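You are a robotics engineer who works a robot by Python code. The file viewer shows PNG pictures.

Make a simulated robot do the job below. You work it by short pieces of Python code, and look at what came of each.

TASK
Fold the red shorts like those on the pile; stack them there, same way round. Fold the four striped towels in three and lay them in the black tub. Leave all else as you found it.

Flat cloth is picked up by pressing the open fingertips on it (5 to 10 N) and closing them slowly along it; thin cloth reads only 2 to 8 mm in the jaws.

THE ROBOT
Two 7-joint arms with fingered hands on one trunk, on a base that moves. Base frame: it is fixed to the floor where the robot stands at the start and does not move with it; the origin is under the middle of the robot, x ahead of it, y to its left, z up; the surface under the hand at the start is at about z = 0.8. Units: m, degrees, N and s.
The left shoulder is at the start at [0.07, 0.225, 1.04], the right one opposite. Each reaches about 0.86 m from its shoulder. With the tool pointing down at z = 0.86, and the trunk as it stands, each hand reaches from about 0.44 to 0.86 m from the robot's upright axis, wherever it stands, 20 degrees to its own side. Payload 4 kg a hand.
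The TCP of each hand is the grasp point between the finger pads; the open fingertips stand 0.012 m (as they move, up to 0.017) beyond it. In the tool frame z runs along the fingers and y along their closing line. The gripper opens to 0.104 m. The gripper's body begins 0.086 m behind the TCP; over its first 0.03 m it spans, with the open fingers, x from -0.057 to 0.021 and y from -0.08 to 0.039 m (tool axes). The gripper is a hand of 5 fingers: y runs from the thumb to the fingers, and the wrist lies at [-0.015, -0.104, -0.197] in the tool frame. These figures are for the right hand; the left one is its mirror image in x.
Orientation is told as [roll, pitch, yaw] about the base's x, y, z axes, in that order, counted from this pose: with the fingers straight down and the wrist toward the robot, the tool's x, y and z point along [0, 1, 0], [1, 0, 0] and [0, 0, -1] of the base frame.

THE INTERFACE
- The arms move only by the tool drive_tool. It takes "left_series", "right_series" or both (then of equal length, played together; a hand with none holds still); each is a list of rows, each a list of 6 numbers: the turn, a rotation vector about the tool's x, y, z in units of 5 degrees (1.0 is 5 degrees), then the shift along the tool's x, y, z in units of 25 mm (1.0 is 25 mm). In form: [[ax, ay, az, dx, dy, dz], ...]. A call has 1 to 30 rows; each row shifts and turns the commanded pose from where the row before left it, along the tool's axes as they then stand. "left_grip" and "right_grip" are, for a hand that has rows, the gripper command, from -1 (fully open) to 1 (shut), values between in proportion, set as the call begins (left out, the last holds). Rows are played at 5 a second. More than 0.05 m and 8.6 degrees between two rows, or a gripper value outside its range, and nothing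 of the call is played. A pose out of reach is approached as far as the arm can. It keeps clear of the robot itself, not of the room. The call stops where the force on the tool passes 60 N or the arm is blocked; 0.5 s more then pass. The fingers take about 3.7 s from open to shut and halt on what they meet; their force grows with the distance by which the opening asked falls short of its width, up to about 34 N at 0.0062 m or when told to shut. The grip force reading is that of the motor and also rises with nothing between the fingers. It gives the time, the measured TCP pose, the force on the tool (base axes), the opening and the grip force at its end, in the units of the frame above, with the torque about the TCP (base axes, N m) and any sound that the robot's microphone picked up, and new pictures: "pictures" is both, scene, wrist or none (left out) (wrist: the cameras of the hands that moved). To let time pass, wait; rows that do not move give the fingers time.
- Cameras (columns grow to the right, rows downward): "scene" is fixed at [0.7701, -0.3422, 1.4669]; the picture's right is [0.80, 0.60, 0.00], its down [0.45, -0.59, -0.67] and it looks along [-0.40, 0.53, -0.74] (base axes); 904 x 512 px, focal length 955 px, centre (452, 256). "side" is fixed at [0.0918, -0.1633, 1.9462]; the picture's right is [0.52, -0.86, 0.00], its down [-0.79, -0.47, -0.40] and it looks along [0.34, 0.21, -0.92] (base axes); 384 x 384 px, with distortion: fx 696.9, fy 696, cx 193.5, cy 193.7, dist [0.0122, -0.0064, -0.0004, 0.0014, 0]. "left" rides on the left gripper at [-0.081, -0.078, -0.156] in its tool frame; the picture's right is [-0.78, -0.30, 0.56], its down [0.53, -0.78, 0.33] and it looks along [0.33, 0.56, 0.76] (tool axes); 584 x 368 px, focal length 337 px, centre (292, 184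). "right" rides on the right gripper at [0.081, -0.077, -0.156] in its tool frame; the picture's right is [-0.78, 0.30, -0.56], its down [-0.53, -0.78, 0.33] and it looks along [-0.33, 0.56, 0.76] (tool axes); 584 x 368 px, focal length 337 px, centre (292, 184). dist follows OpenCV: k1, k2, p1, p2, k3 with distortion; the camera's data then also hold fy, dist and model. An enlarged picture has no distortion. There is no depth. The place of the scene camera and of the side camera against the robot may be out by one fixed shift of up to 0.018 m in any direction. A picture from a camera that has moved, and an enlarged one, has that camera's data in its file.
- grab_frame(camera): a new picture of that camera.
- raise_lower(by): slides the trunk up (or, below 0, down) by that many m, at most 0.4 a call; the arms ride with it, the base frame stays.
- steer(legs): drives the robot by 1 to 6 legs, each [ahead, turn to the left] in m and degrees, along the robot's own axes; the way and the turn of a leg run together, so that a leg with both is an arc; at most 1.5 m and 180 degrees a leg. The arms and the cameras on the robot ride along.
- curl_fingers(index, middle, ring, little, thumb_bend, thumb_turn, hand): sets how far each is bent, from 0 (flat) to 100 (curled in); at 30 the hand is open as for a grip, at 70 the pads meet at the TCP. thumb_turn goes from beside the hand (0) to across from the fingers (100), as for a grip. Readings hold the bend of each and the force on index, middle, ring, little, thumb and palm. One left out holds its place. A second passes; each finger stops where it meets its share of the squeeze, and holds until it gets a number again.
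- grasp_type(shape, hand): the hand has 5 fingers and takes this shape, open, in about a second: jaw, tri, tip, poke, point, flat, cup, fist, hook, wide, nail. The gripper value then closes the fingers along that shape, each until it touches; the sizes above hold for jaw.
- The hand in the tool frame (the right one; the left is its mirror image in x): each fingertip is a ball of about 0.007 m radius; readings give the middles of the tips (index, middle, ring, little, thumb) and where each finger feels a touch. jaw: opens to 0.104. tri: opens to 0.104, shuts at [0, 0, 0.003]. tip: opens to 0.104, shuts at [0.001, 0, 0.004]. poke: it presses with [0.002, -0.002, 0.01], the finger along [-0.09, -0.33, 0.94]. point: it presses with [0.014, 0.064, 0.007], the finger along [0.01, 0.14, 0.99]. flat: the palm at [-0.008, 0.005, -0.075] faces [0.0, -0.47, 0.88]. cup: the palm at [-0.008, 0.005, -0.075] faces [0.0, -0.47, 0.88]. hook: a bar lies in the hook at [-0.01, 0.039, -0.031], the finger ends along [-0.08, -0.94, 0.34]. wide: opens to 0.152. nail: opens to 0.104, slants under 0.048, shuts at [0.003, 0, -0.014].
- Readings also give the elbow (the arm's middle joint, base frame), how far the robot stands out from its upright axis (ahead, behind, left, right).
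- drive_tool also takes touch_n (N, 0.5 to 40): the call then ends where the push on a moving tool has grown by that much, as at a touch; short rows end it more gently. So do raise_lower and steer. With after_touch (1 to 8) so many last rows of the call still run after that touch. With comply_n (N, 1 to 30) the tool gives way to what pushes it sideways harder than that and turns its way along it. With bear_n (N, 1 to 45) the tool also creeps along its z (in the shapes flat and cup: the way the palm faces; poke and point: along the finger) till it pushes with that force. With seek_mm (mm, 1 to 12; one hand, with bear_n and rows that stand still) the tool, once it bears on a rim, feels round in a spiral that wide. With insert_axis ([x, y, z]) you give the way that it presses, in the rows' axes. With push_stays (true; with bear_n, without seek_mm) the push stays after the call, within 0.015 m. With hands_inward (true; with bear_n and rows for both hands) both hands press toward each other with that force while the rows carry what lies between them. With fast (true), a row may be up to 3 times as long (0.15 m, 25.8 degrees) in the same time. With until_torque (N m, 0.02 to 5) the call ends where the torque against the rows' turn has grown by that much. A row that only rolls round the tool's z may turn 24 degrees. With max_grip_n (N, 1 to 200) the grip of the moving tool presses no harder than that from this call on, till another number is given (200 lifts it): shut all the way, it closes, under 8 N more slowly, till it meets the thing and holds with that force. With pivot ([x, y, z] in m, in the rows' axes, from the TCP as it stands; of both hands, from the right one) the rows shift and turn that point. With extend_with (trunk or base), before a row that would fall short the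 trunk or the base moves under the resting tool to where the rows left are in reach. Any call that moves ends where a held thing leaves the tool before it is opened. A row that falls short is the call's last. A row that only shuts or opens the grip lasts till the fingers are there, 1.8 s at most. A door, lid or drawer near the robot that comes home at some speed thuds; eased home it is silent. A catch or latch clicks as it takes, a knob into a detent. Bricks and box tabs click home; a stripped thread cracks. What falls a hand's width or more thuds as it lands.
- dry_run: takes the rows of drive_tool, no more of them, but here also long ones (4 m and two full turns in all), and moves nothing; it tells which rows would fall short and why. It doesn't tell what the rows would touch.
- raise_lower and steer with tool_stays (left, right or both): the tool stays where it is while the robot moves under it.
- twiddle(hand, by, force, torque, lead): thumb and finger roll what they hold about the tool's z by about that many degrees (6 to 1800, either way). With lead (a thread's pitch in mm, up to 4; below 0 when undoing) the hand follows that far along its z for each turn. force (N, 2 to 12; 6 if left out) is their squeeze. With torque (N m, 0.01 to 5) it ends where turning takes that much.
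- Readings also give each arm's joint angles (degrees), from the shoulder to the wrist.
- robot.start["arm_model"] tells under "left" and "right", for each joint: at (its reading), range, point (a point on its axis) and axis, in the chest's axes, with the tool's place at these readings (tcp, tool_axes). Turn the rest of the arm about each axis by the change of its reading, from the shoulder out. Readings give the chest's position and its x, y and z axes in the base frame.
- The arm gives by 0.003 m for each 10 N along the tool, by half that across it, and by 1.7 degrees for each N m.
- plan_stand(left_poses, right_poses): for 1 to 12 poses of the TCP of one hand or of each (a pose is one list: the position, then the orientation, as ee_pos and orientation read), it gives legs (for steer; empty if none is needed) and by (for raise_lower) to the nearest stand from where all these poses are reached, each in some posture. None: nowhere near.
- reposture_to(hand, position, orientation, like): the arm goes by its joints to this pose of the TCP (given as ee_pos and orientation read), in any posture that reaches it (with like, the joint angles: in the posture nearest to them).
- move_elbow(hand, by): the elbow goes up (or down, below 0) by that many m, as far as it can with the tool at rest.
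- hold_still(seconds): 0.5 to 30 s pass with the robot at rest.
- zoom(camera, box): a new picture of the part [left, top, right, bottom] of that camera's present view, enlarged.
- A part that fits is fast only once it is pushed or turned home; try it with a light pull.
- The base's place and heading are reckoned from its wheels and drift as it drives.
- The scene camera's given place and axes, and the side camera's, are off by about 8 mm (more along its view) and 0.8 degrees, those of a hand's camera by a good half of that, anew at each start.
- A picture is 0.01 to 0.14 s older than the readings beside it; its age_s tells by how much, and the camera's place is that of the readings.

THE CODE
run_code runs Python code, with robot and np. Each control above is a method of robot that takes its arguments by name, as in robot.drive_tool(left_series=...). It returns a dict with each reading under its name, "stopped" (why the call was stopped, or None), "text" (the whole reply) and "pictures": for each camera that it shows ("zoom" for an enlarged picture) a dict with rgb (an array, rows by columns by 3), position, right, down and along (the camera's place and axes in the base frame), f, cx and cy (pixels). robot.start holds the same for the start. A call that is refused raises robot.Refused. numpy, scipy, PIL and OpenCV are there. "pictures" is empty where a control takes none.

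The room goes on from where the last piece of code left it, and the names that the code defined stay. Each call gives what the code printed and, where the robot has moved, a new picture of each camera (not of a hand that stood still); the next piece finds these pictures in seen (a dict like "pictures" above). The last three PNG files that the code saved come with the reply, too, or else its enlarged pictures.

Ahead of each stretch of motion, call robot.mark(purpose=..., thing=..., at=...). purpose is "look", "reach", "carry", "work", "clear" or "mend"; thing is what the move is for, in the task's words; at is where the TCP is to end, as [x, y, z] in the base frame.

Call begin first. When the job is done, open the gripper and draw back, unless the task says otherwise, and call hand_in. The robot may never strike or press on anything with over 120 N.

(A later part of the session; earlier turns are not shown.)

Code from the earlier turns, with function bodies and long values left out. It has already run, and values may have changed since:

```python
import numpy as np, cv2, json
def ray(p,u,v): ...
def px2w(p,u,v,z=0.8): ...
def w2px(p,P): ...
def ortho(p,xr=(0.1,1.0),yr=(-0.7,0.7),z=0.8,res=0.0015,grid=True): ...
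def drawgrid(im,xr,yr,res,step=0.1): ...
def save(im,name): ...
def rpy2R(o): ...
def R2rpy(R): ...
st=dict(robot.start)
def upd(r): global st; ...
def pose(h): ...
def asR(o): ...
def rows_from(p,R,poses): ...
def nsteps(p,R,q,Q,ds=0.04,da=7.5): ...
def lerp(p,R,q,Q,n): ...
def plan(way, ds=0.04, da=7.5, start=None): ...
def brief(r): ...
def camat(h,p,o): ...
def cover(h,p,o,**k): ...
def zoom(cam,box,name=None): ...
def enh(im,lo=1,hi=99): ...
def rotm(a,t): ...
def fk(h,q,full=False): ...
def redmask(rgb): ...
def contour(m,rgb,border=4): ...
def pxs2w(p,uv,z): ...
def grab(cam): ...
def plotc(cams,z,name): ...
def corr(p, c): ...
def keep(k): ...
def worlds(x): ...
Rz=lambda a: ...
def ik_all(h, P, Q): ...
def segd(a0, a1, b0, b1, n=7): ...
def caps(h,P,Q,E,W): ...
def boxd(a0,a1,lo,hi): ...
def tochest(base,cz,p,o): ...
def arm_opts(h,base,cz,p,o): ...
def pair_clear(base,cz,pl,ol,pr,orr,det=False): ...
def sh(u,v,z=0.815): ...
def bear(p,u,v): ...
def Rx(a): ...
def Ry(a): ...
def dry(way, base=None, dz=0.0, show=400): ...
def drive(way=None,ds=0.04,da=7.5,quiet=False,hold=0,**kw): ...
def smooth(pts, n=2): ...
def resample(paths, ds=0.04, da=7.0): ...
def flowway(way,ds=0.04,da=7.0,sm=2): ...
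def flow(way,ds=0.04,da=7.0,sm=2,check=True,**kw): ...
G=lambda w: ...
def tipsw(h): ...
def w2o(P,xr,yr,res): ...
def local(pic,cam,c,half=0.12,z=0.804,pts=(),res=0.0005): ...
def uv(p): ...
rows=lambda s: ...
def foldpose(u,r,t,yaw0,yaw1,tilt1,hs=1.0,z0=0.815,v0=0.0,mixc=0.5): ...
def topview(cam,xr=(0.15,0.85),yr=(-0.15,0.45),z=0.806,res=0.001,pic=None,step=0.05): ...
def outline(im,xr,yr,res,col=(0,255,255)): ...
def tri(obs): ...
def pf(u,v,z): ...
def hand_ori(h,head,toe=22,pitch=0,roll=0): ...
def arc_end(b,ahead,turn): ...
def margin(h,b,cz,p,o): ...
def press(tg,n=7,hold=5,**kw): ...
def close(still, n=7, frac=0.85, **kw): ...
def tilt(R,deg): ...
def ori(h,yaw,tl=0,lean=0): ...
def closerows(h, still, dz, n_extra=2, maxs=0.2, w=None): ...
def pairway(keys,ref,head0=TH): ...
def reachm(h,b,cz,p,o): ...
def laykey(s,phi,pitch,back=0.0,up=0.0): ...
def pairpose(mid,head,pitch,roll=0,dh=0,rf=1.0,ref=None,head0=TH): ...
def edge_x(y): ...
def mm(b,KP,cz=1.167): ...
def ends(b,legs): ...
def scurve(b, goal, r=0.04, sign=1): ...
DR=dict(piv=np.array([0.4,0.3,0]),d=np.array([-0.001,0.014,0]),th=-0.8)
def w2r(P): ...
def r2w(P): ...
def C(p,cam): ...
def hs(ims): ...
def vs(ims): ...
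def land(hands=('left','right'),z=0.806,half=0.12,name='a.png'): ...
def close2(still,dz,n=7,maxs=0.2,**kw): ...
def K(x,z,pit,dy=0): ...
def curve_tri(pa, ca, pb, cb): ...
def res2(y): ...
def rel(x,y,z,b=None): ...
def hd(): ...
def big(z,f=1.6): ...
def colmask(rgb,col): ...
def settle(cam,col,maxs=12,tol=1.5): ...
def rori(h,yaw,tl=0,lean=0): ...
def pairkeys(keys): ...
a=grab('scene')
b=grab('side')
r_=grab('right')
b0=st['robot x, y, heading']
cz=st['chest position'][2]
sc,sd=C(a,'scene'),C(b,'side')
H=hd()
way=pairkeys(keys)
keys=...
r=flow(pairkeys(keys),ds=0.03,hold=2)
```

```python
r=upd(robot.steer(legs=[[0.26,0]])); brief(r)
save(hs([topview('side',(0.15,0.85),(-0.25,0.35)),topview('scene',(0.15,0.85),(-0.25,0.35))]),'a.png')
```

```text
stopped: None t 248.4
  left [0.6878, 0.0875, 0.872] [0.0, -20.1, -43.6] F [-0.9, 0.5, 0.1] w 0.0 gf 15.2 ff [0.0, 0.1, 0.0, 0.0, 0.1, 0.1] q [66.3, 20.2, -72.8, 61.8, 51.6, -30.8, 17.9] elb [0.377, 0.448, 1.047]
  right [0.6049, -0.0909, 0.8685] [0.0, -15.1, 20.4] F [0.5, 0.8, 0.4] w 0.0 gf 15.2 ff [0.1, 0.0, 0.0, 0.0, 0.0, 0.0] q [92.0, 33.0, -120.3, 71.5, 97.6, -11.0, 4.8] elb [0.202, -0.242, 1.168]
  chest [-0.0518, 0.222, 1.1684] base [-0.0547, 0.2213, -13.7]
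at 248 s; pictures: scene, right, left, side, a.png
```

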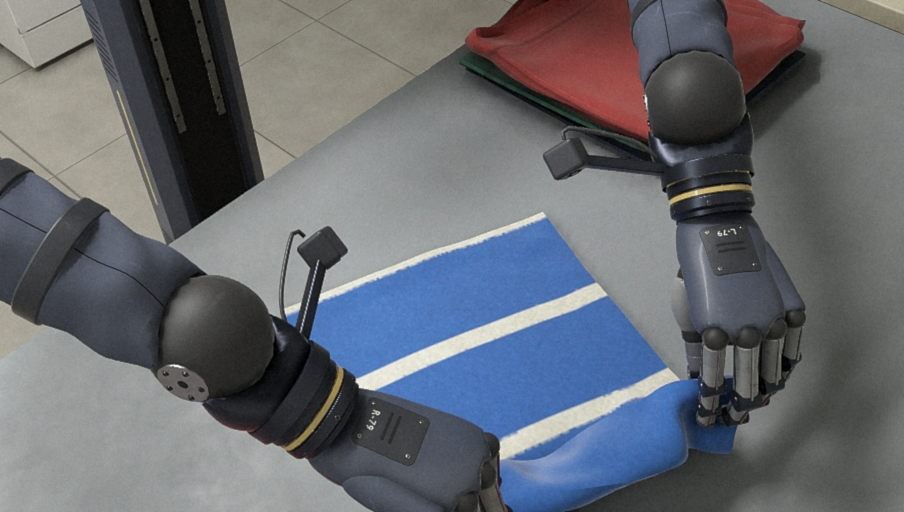

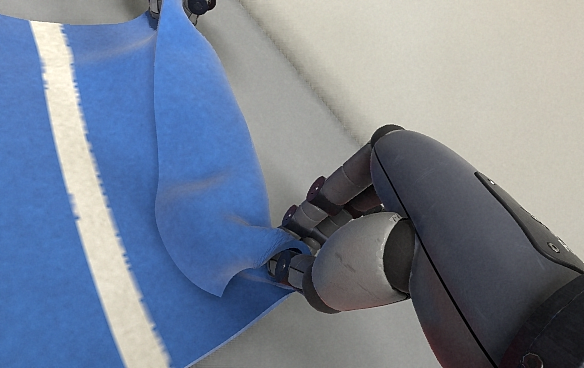

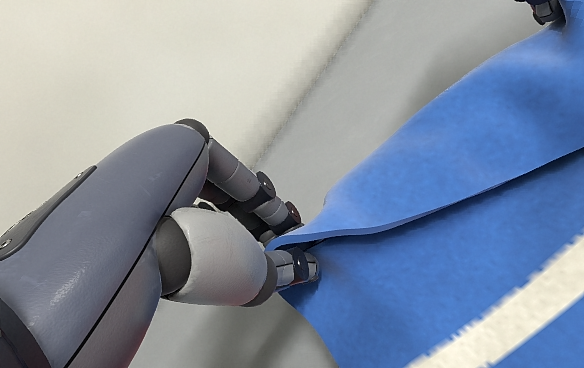

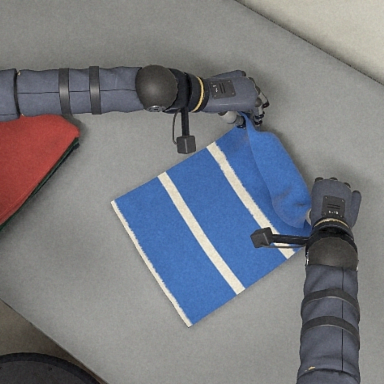

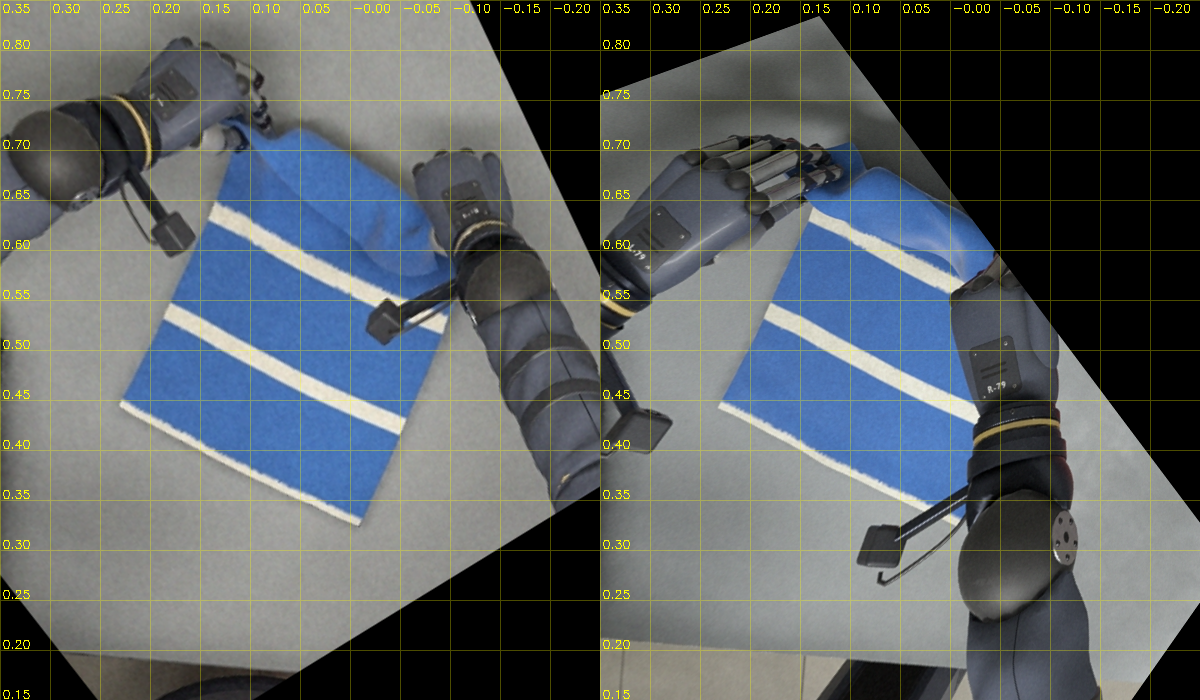

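```python
z1=zoom('scene',[470,300,830,512]); z2=zoom('side',[210,80,350,260])
save(big(z1,1.2),'a.png'); save(big(z2,2),'b.png')
save(hs([big(zoom('left',[200,0,584,368]),1.3),big(zoom('right',[60,0,400,368]),1.3)]),'c.png')
print(tipsw('left').round(3),tipsw('right').round(3))
```

```text
[[0.691 0.079 0.87 ]
 [0.701 0.09  0.869]
 [0.707 0.108 0.872]
 [0.716 0.12  0.883]
 [0.682 0.093 0.864]] [[ 0.61  -0.085  0.865]
 [ 0.611 -0.1    0.864]
 [ 0.614 -0.117  0.868]
 [ 0.618 -0.132  0.88 ]
 [ 0.596 -0.094  0.863]]
at 248 s; pictures: a.png, b.png, c.png
```

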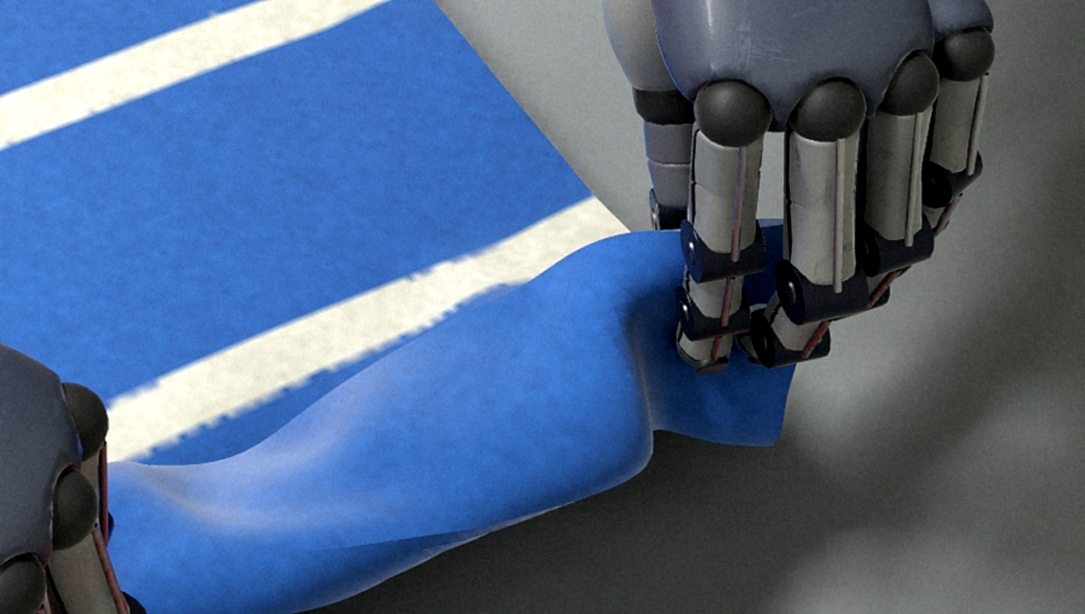

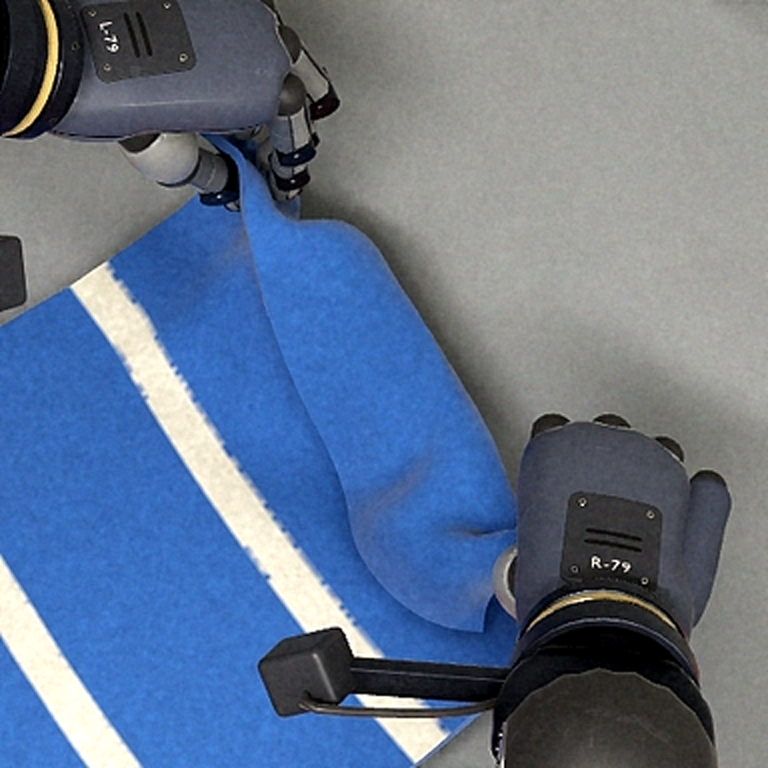

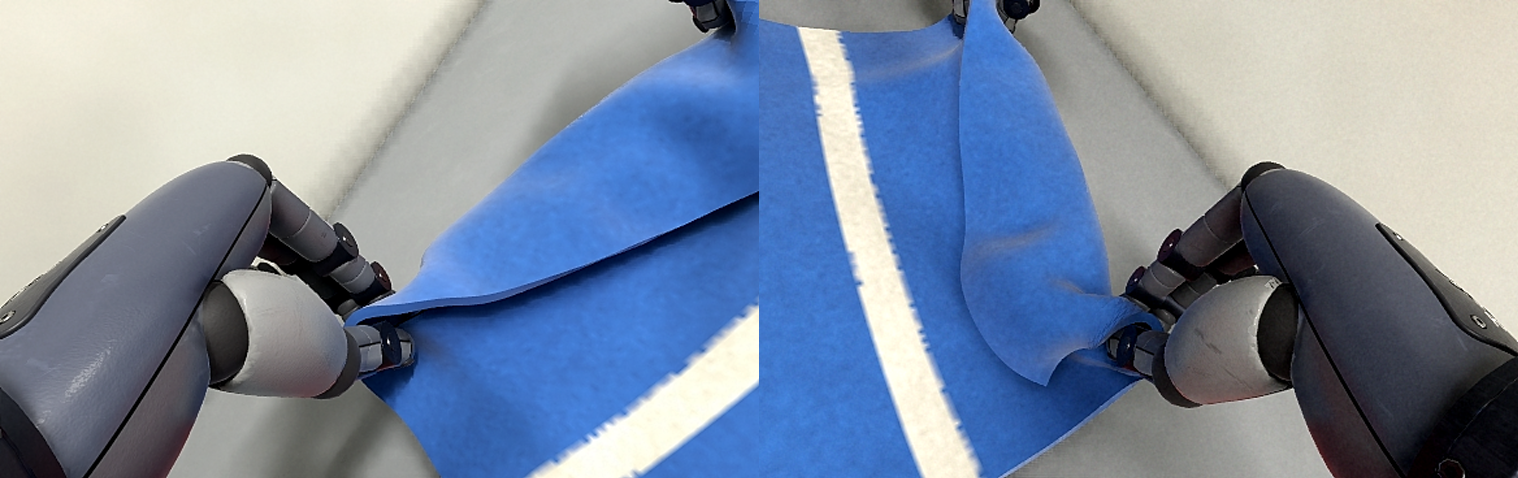

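```python
TD=-25.0; fw=Rz(TD)@np.array([1,0,0.]); lf=Rz(TD)@np.array([0,1,0.])
pl,Rl=pose('left'); pr,Rr=pose('right')
l1=pl+fw*0.012; l1[2]=0.831; r1=pr+fw*0.012; r1[2]=0.831
r=flow({'left':[(l1,Rl)],'right':[(r1,Rr)]},ds=0.02,quiet=True)
robot.mark(purpose='work',thing='blue striped towel',at=[0.79,0.05,0.835])
# open with the thumbs staying, the right one a little farther into the fold
l2=l1+Rl[:,1]*0.016+fw*0.004; r2=r1+Rr[:,1]*0.016+lf*0.012+fw*0.004
r=drive({'left':[(l2,Rl)],'right':[(r2,Rr)]},ds=0.004,hold=1,left_grip=G(0.034),right_grip=G(0.034))
print(tipsw('left').round(3),tipsw('right').round(3))
```

```text
stopped: None t 251.1
  left [0.713, 0.0715, 0.8371] [0.0, -20.0, -43.7] F [-0.1, 0.1, -1.1] w 0.0346 gf 0.0 ff [0.0, 0.0, 0.0, 0.0, 0.1, 0.0] q [66.3, 12.0, -73.6, 44.7, 63.0, -24.2, 3.4] elb [0.375, 0.4, 1.042]
  right [0.6384, -0.081, 0.8355] [0.0, -15.0, 20.4] F [0.6, 0.5, -2.2] w 0.0346 gf 0.1 ff [0.0, 0.0, 0.0, 0.0, 0.0, 0.0] q [81.3, 27.1, -107.8, 57.8, 104.7, -15.7, -11.2] elb [0.221, -0.214, 1.116]
  chest [-0.051, 0.2218, 1.1684] base [-0.0547, 0.2213, -13.7]
[[0.726 0.051 0.842]
 [0.738 0.062 0.842]
 [0.748 0.076 0.845]
 [0.757 0.087 0.857]
 [0.697 0.087 0.826]] [[ 0.659 -0.067  0.838]
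 [ 0.665 -0.083  0.838]
 [ 0.671 -0.098  0.843]
 [ 0.674 -0.114  0.854]
 [ 0.616 -0.089  0.827]]
at 251 s; pictures: scene, right, left, side
```

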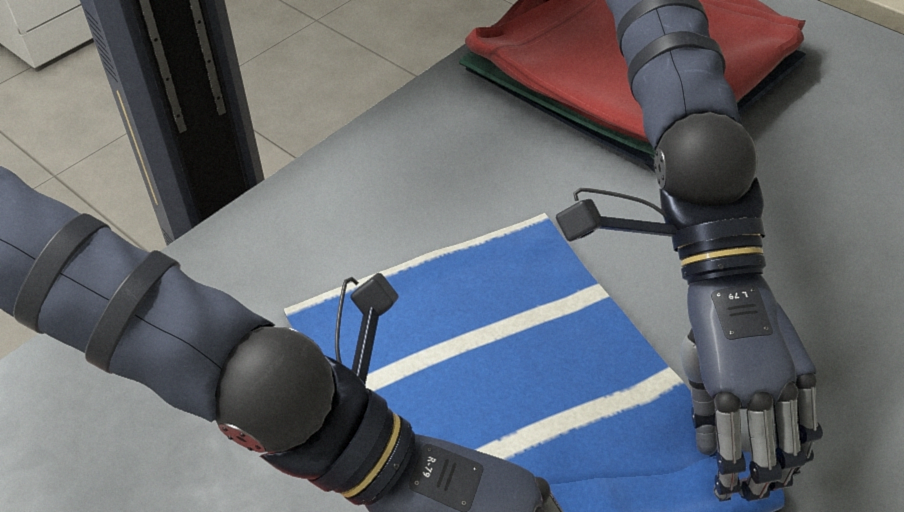

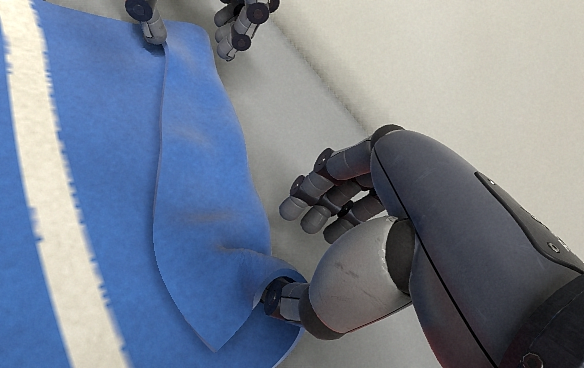

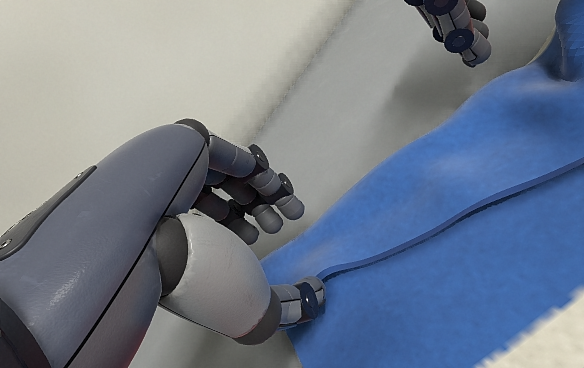

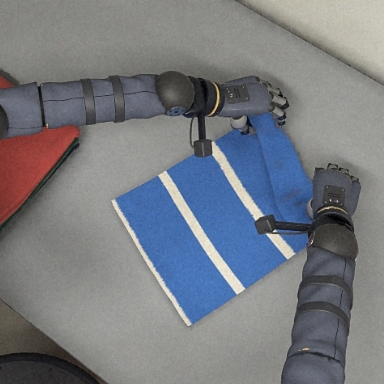

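```python
save(hs([big(zoom('left',[230,200,430,368]),1.3),big(zoom('right',[110,0,290,130]),1.3)]),'a.png')
save(hs([big(zoom('right',[140,200,380,368]),1.3),big(zoom('left',[440,0,584,180]),1.3)]),'b.png')
save(big(zoom('side',[210,80,350,260]),2),'c.png')
```

```text
at 251 s; pictures: a.png, b.png, c.png
```

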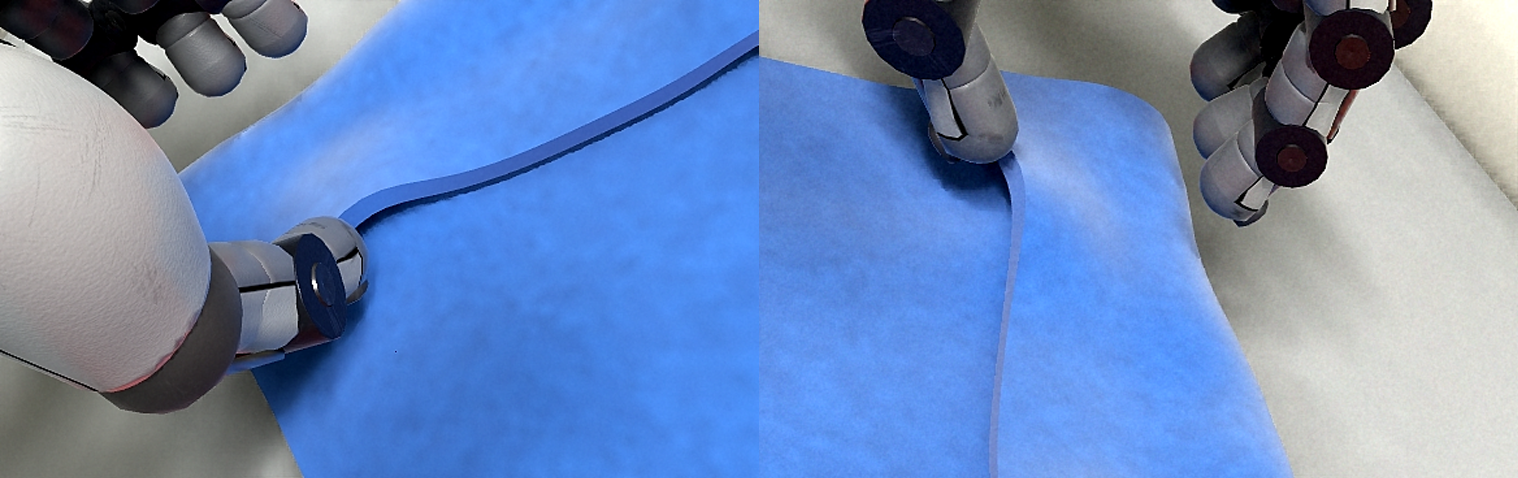

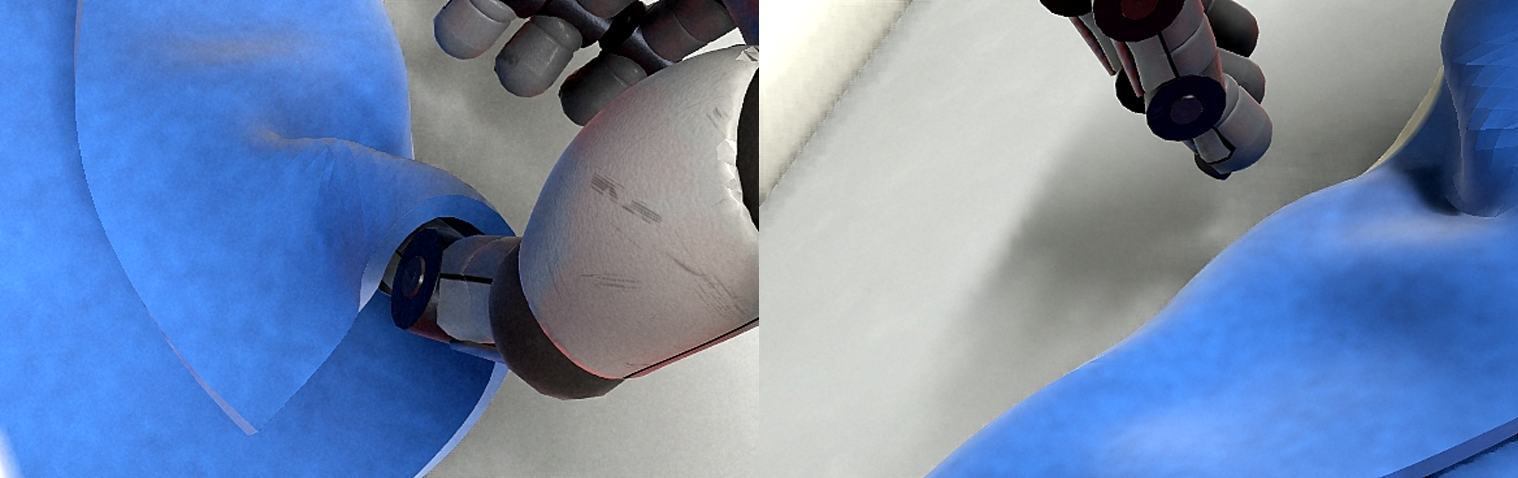

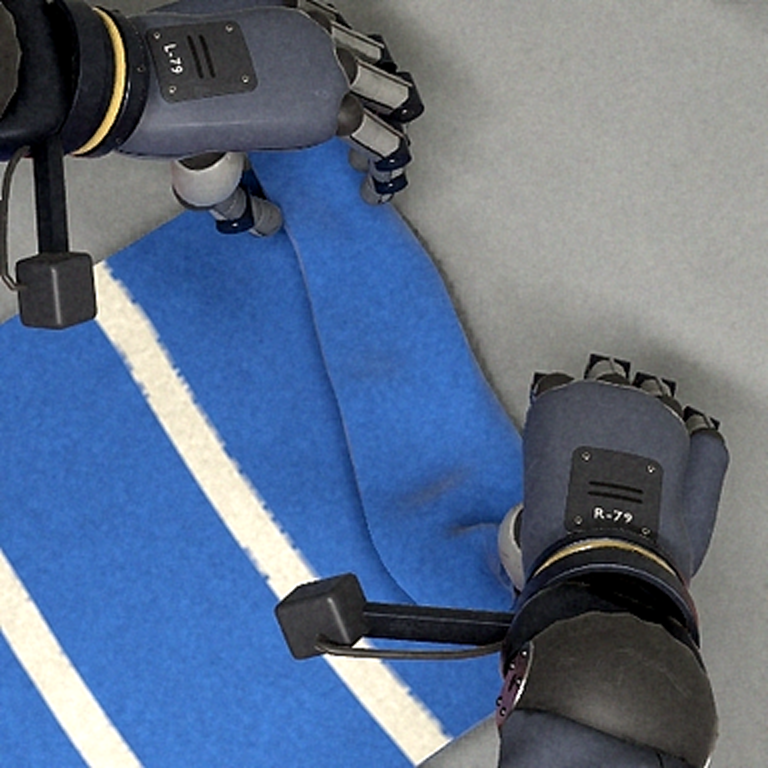

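```python
pl,Rl=pose('left'); pr,Rr=pose('right')
l1=pl-fw*0.004-lf*0.008+[0,0,-0.004]; l2=pl-fw*0.002-lf*0.012+[0,0,-0.0115]
r1=pr+lf*0.008+[0,0,-0.003]; r2=pr+lf*0.012+fw*0.004+[0,0,-0.008]
r=drive({'left':[(l1,Rl),(l2,Rl)],'right':[(r1,Rr),(r2,Rr)]},ds=0.01,quiet=True)
r=upd(robot.steer(legs=[[0.085,0]])); brief(r)
print(tipsw('left').round(3),tipsw('right').round(3))
save(big(zoom('side',[200,60,384,260]),2),'c.png')
```

```text
stopped: None t 253.8
  left [0.7891, 0.0423, 0.8264] [0.0, -20.0, -43.5] F [0.0, 1.7, -0.7] w 0.0346 gf 0.0 ff [0.0, 0.0, 0.1, 0.1, 0.0, 0.0] q [65.3, 10.5, -73.8, 44.0, 60.3, -23.3, 5.7] elb [0.455, 0.373, 1.037]
  right [0.7311, -0.0902, 0.8276] [0.1, -15.0, 20.6] F [1.4, -0.4, -0.8] w 0.0346 gf 0.0 ff [0.0, 0.1, 0.1, 0.1, 0.0, 0.0] q [79.2, 24.3, -105.6, 53.8, 105.6, -16.4, -13.7] elb [0.313, -0.22, 1.105]
  chest [0.0314, 0.2014, 1.1684] base [0.0298, 0.2022, -13.5]
[[0.802 0.022 0.831]
 [0.815 0.033 0.831]
 [0.824 0.047 0.834]
 [0.833 0.058 0.846]
 [0.773 0.058 0.815]] [[ 0.752 -0.076  0.83 ]
 [ 0.758 -0.092  0.83 ]
 [ 0.763 -0.107  0.835]
 [ 0.767 -0.123  0.846]
 [ 0.708 -0.099  0.819]]
at 254 s; pictures: scene, right, left, side, c.png
```

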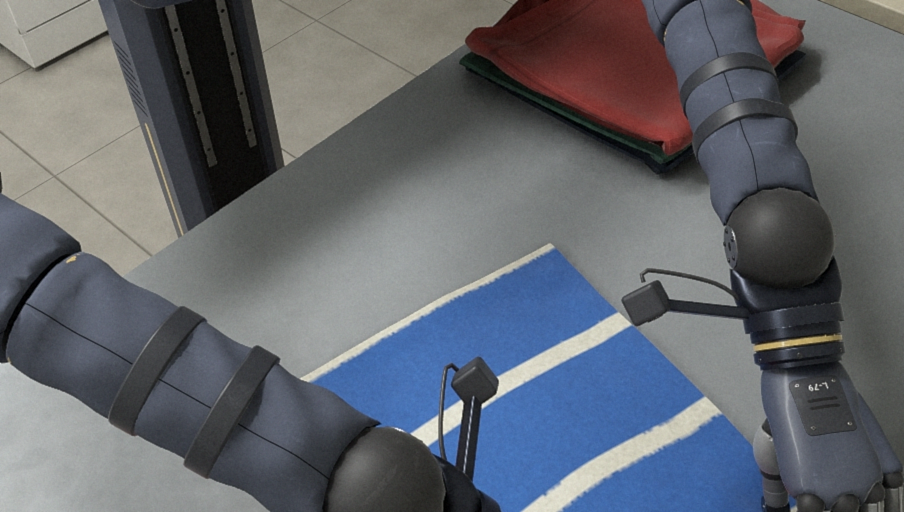

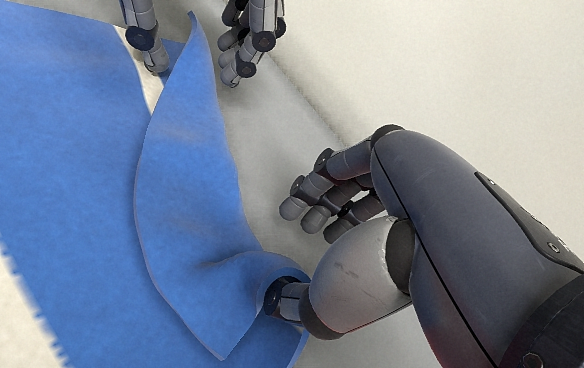

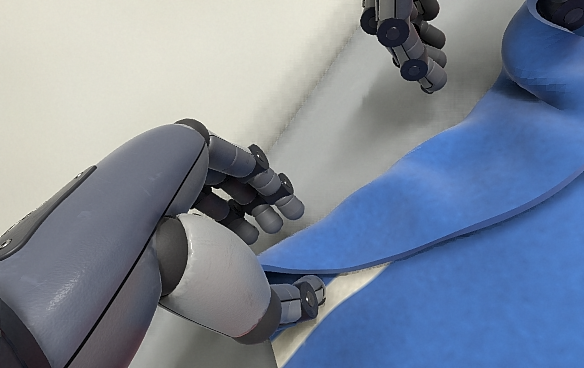

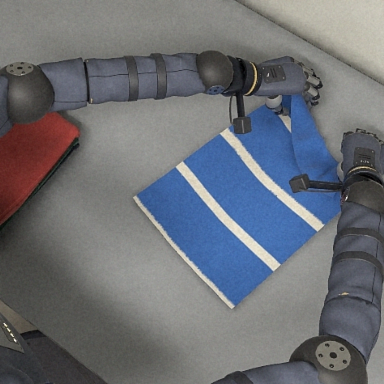

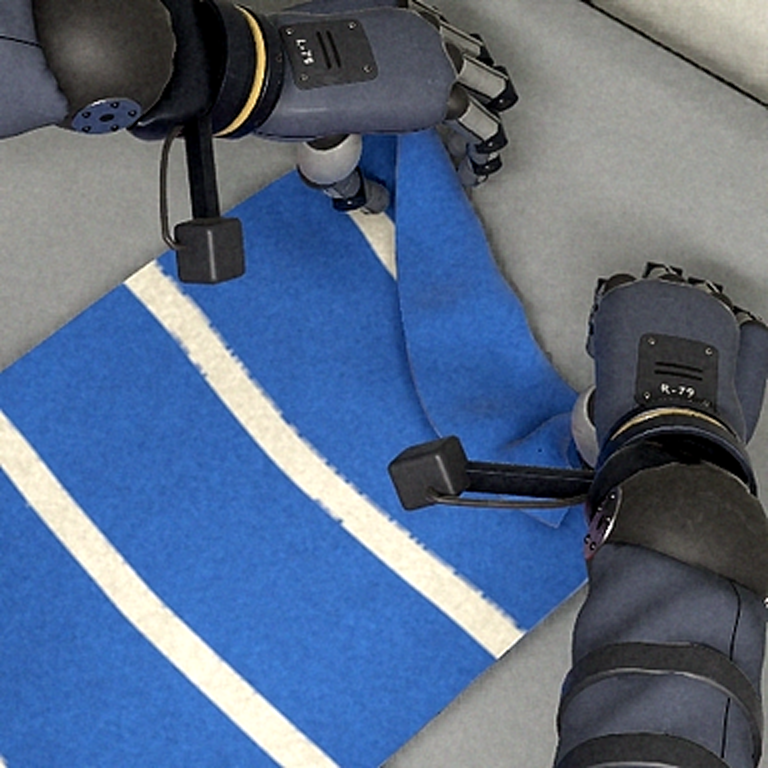

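```python
zr=zoom('right',[90,0,300,150]); zl=zoom('left',[200,170,440,368])
save(hs([big(zl,1.3),big(zr,1.3)]),'a.png')
sd=grab('side'); L=grab('left'); R_=grab('right')
save(hs([topview('side',(0.3,0.9),(-0.25,0.3),pic=sd),topview('right',(0.3,0.9),(-0.25,0.3),pic=R_)]),'b.png')
im=cv2.resize(sd['rgb'],None,fx=3,fy=3,interpolation=cv2.INTER_CUBIC)
for h in ('left','right'):
    for P in tipsw(h):
        u,_=w2px(C(sd,'side'),P); cv2.circle(im,(int(u[0]*3+1),int(u[1]*3+1)),10,(255,255,0),1)
save(im[150:800,600:],'c.png')
print(DR)
```

```text
{'piv': array([0.4, 0.3, 0. ]), 'd': array([0.002, 0.016, 0.   ]), 'th': np.float64(0.26836339315150876)}
at 254 s; pictures: a.png, b.png, c.png
```

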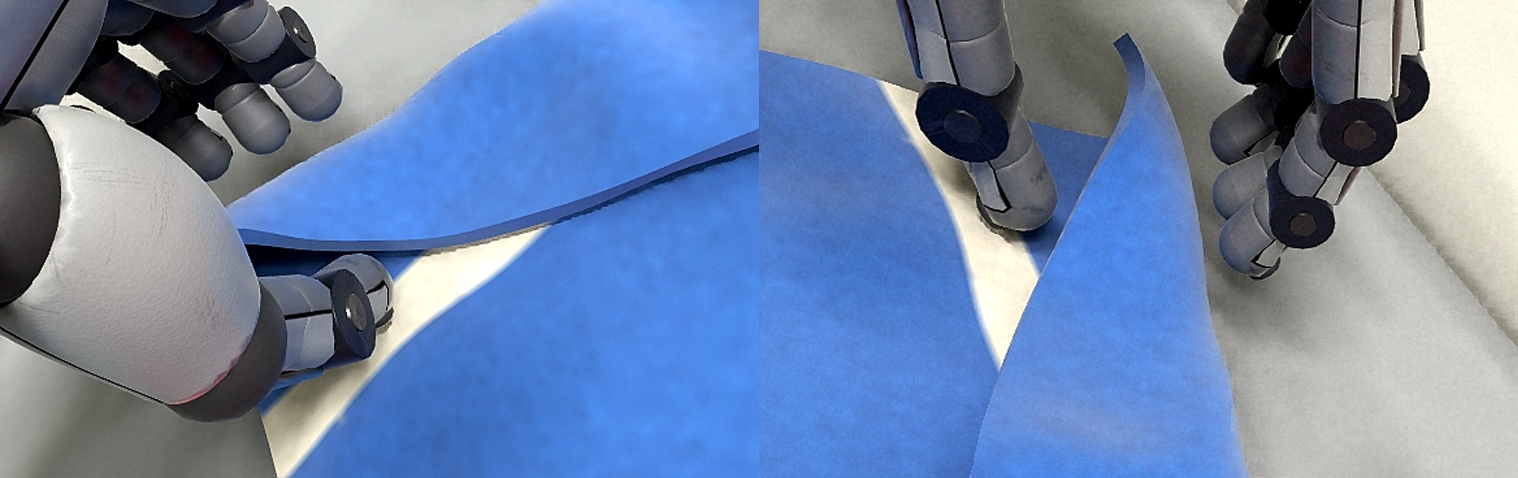

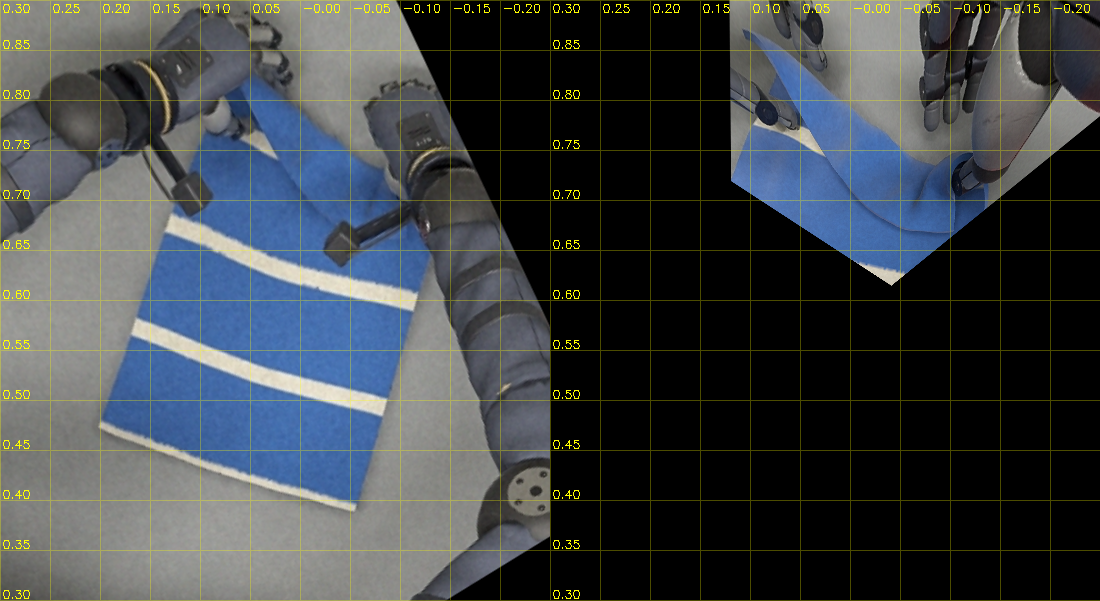

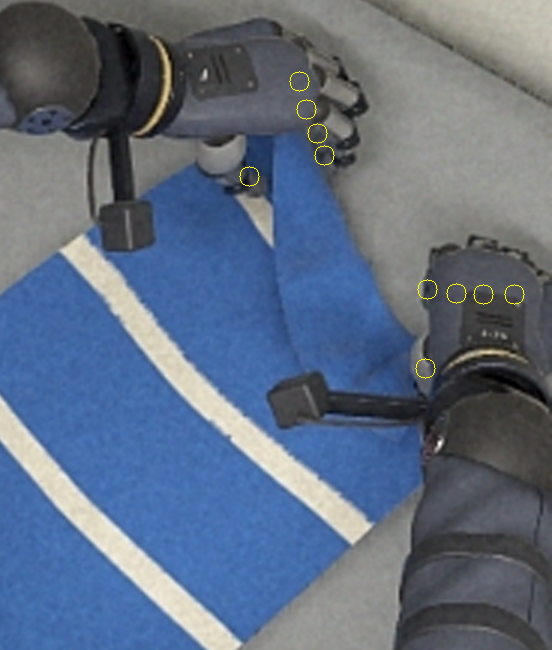

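```python
ca=np.array([(245,235),(300,243),(350,245),(420,245),(500,232),(560,215)])/1.3
cb=(np.array([(1125,40),(1135,80),(1125,115),(1100,160),(1070,215),(1040,275),(1010,345),(990,400),(972,475)])-[759,0])/1.3
for t in curve_tri(C(zl,'left'),ca,C(zr,'right'),cb): print(t[0].round(3),t[1])
print('thumb',tri([(C(zl,'left'),355/1.3,288/1.3),(C(zr,'right'),(1022-759)/1.3,198/1.3)]))
print(px2w(C(R_,'right'),222,360,0.81), px2w(C(R_,'right'),222,360,0.82))
print('side thumb', px2w(C(sd,'side'),(600+258-1)/3,(150+187-1)/3,0.815))
print('corner A ray', [px2w(C(zr,'right'),(1122-759)/1.3,38/1.3,z).round(3) for z in (0.82,0.83,0.84,0.85)])
print('left edge', [px2w(C(zr,'right'),(u-759)/1.3,v/1.3,0.804).round(3) for u,v in ((770,53),(880,80),(1040,123),(1100,138))])
```

```text
[0.8   0.058 0.831] [0.3, 0.3]
[0.791 0.053 0.823] [0.3, 0.3]
[0.781 0.048 0.818] [0.2, 0.3]
[0.769 0.04  0.81 ] [0.1, 0.0]
[0.754 0.031 0.807] [0.2, 0.2]
[0.742 0.023 0.807] [0.1, 0.1]
thumb (array([0.776, 0.055, 0.814]), [2.5, 2.5])
[ 0.667 -0.101  0.81 ] [ 0.662 -0.098  0.82 ]
side thumb [0.77  0.049 0.815]
corner A ray [array([0.842, 0.092, 0.82 ]), array([0.825, 0.081, 0.83 ]), array([0.807, 0.071, 0.84 ]), array([0.79 , 0.061, 0.85 ])]
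left edge [array([0.759, 0.107, 0.804]), array([0.779, 0.099, 0.804]), array([0.812, 0.082, 0.804]), array([0.827, 0.075, 0.804])]
at 254 s; pictures: none, as the robot has not moved
```

```python
DR['d']=DR['d']+np.array([0.005,0.006,0])
robot.mark(purpose='reach',thing='blue striped towel',at=[0.79,0.06,0.822])
pl,Rl=pose('left'); pr,Rr=pose('right')
l1=pl+[0.012,0.009,0.001]; r1=pr+[-0.006,0.008,0.002]
r=drive({'left':[(l1,Rl)],'right':[(r1,Rr)]},ds=0.008,quiet=True)
r=drive({'left':[(l1-Rl[:,1]*0.014,Rl)],'right':[(r1-Rr[:,1]*0.016,Rr)]},ds=0.0028,hold=4,left_grip=1,right_grip=1,max_grip_n=15)
save(hs([big(zoom('left',[200,170,440,368]),1.3),big(zoom('right',[90,0,300,150]),1.3)]),'a.png')
```

```text
stopped: None t 257.2
  left [0.792, 0.0604, 0.8225] [0.0, -20.0, -43.5] F [-0.2, 0.3, 0.2] w 0.0 gf 15.0 ff [0.0, 0.0, 0.0, 0.1, 0.0, 0.0] q [64.5, 13.1, -73.3, 46.0, 61.7, -23.1, 3.9] elb [0.455, 0.388, 1.034]
  right [0.7112, -0.088, 0.826] [0.0, -15.1, 20.6] F [-0.1, 1.6, -1.5] w 0.0 gf 14.8 ff [0.0, 0.0, 0.0, 0.1, 0.1, 0.0] q [83.5, 27.0, -114.2, 61.8, 98.4, -11.3, -0.4] elb [0.306, -0.234, 1.126]
  chest [0.0321, 0.2012, 1.1684] base [0.0296, 0.2023, -13.5]
at 257 s; pictures: scene, right, left, side, a.png
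```

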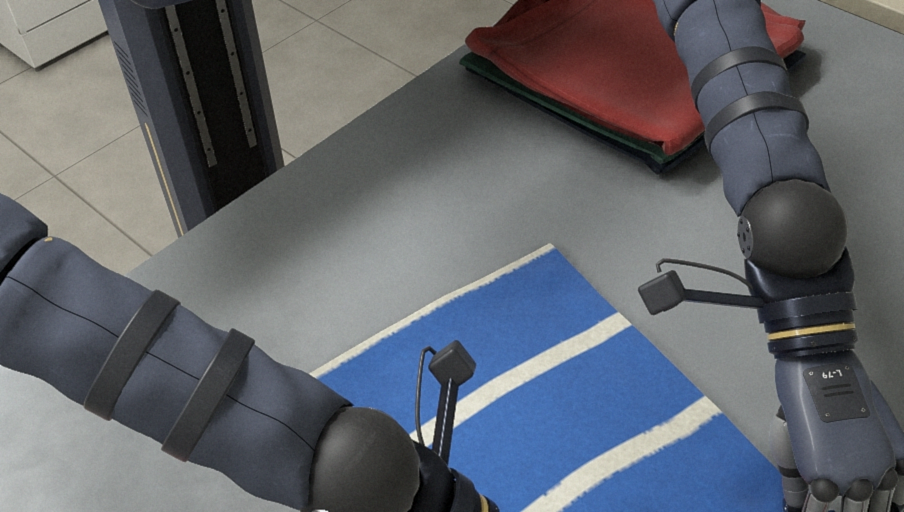

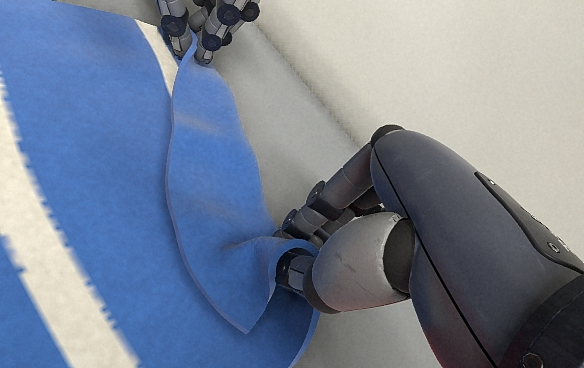

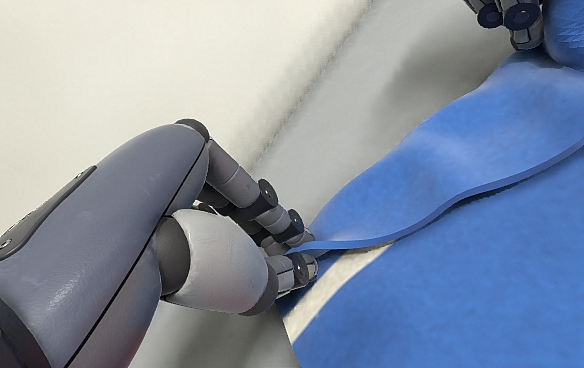

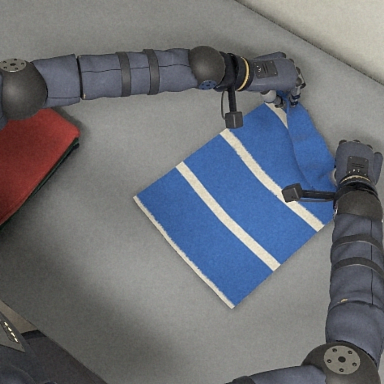

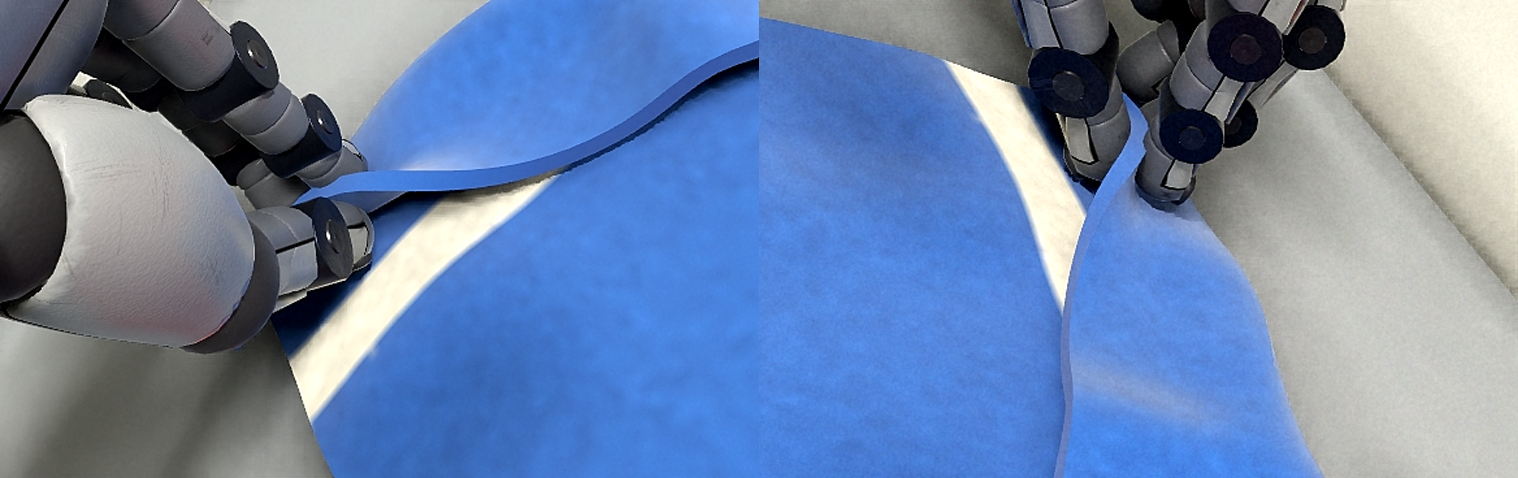

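```python
def TF(o,a): 
    return lambda s,t,z: np.array([o[0],o[1],0])+Rz(a)@np.array([s,t,z])
T=TF((0.4375,0.0785),-18)
print([ (Rz(18)@(pose(h)[0]-T(0,0,0))).round(3) for h in ('left','right')])
robot.mark(purpose='work',thing='blue striped towel',at=T(0.18,0,0.83).round(3).tolist())
way={'left':[(T(0.335,0.098,0.87),ori('left',-38,-22)),(T(0.26,0.108,0.905),ori('left',-26,-26))],
     'right':[(T(0.305,-0.088,0.855),ori('right',14,-18)),(T(0.27,-0.108,0.875),ori('right',4,-24))]}
r=flow(way,ds=0.02,hold=1)
save(hs([topview('side',(0.3,0.9),(-0.25,0.3)),topview('scene',(0.3,0.9),(-0.25,0.3))]),'a.png')
```

```text
[array([0.343, 0.092, 0.822]), array([ 0.312, -0.074,  0.826])]
stopped: None t 259.2
  left [0.7181, 0.1006, 0.9054] [-0.4, -26.0, -25.9] F [-0.6, -0.5, -2.6] w 0.0 gf 15.2 ff [0.0, 0.0, 0.0, 0.1, 0.1, 0.1] q [53.7, 26.3, -61.1, 90.8, 11.4, -53.9, 53.3] elb [0.427, 0.471, 0.996]
  right [0.6611, -0.1067, 0.8752] [0.5, -23.6, 4.2] F [3.1, 2.1, -2.2] w 0.0 gf 15.3 ff [0.0, 0.1, 0.0, 0.1, 0.0, 0.0] q [71.2, 43.1, -89.9, 90.9, 21.2, -33.4, 66.6] elb [0.231, -0.296, 1.086]
  chest [0.0327, 0.2012, 1.1679] base [0.0297, 0.2023, -13.5]
at 259 s; pictures: scene, right, left, side, a.png
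```

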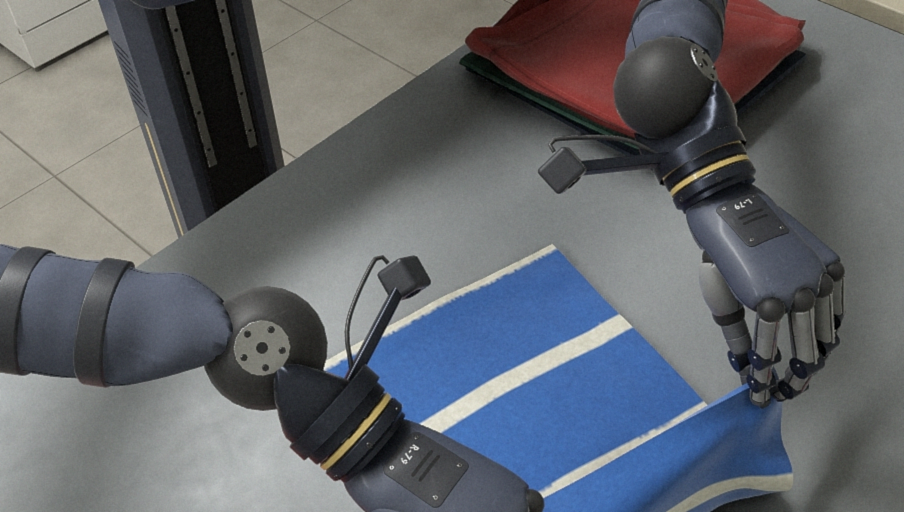

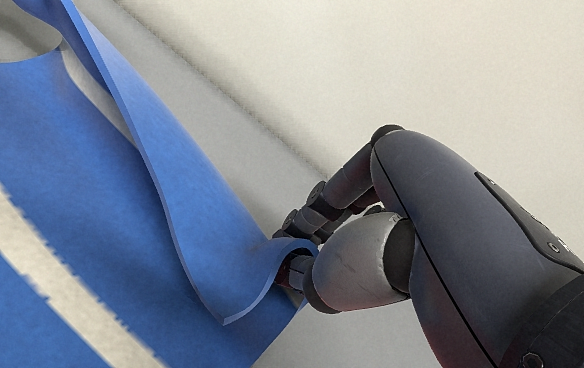

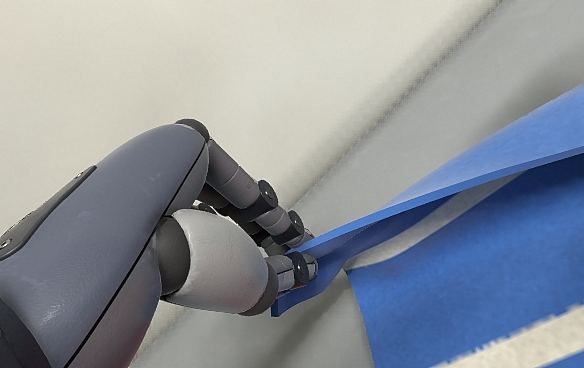

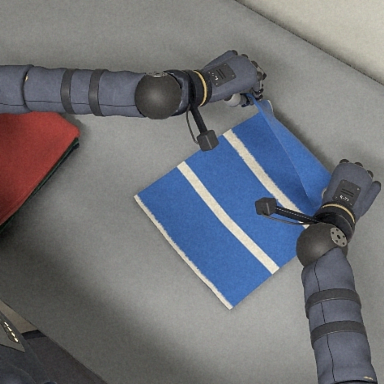

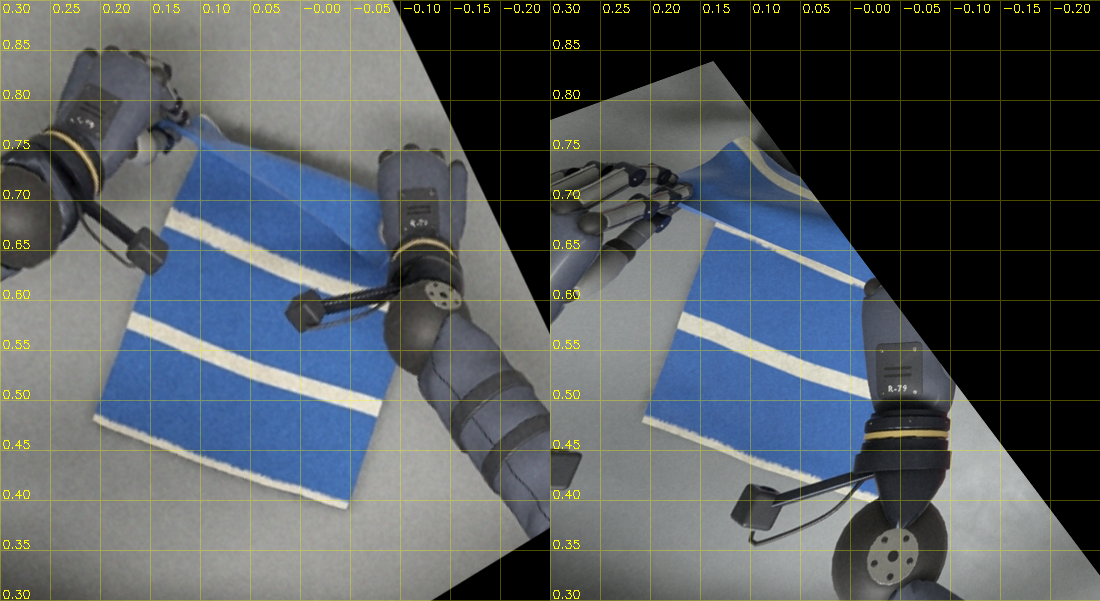

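```python
way={'left':[(T(0.205,0.11,0.885),ori('left',-24,-29)),(T(0.168,0.11,0.842),ori('left',-24,-30))],
     'right':[(T(0.225,-0.104,0.872),ori('right',0,-29)),(T(0.195,-0.102,0.85),ori('right',-2,-32))]}
r=flow(way,ds=0.02,hold=1)
save(hs([topview('side',(0.3,0.9),(-0.25,0.3)),topview('scene',(0.3,0.9),(-0.25,0.3))]),'a.png')
```

```text
stopped: None t 261.1
  left [0.6311, 0.1313, 0.8416] [0.2, -29.7, -24.1] F [-0.2, -1.7, 1.0] w 0.0 gf 14.9 ff [0.0, 0.0, 0.1, 0.0, 0.0, 0.0] q [37.0, 32.0, -62.2, 106.3, -10.3, -57.2, 65.8] elb [0.367, 0.516, 0.944]
  right [0.5912, -0.0796, 0.849] [-0.1, -32.2, -2.0] F [1.6, 1.8, 1.4] w 0.0 gf 15.3 ff [0.1, 0.0, 0.1, 0.0, 0.1, 0.0] q [53.1, 46.9, -81.9, 107.5, -11.3, -49.1, 85.9] elb [0.181, -0.301, 1.027]
  chest [0.0324, 0.2011, 1.1687] base [0.0296, 0.2023, -13.5]
at 261 s; pictures: scene, right, left, side, a.png
```

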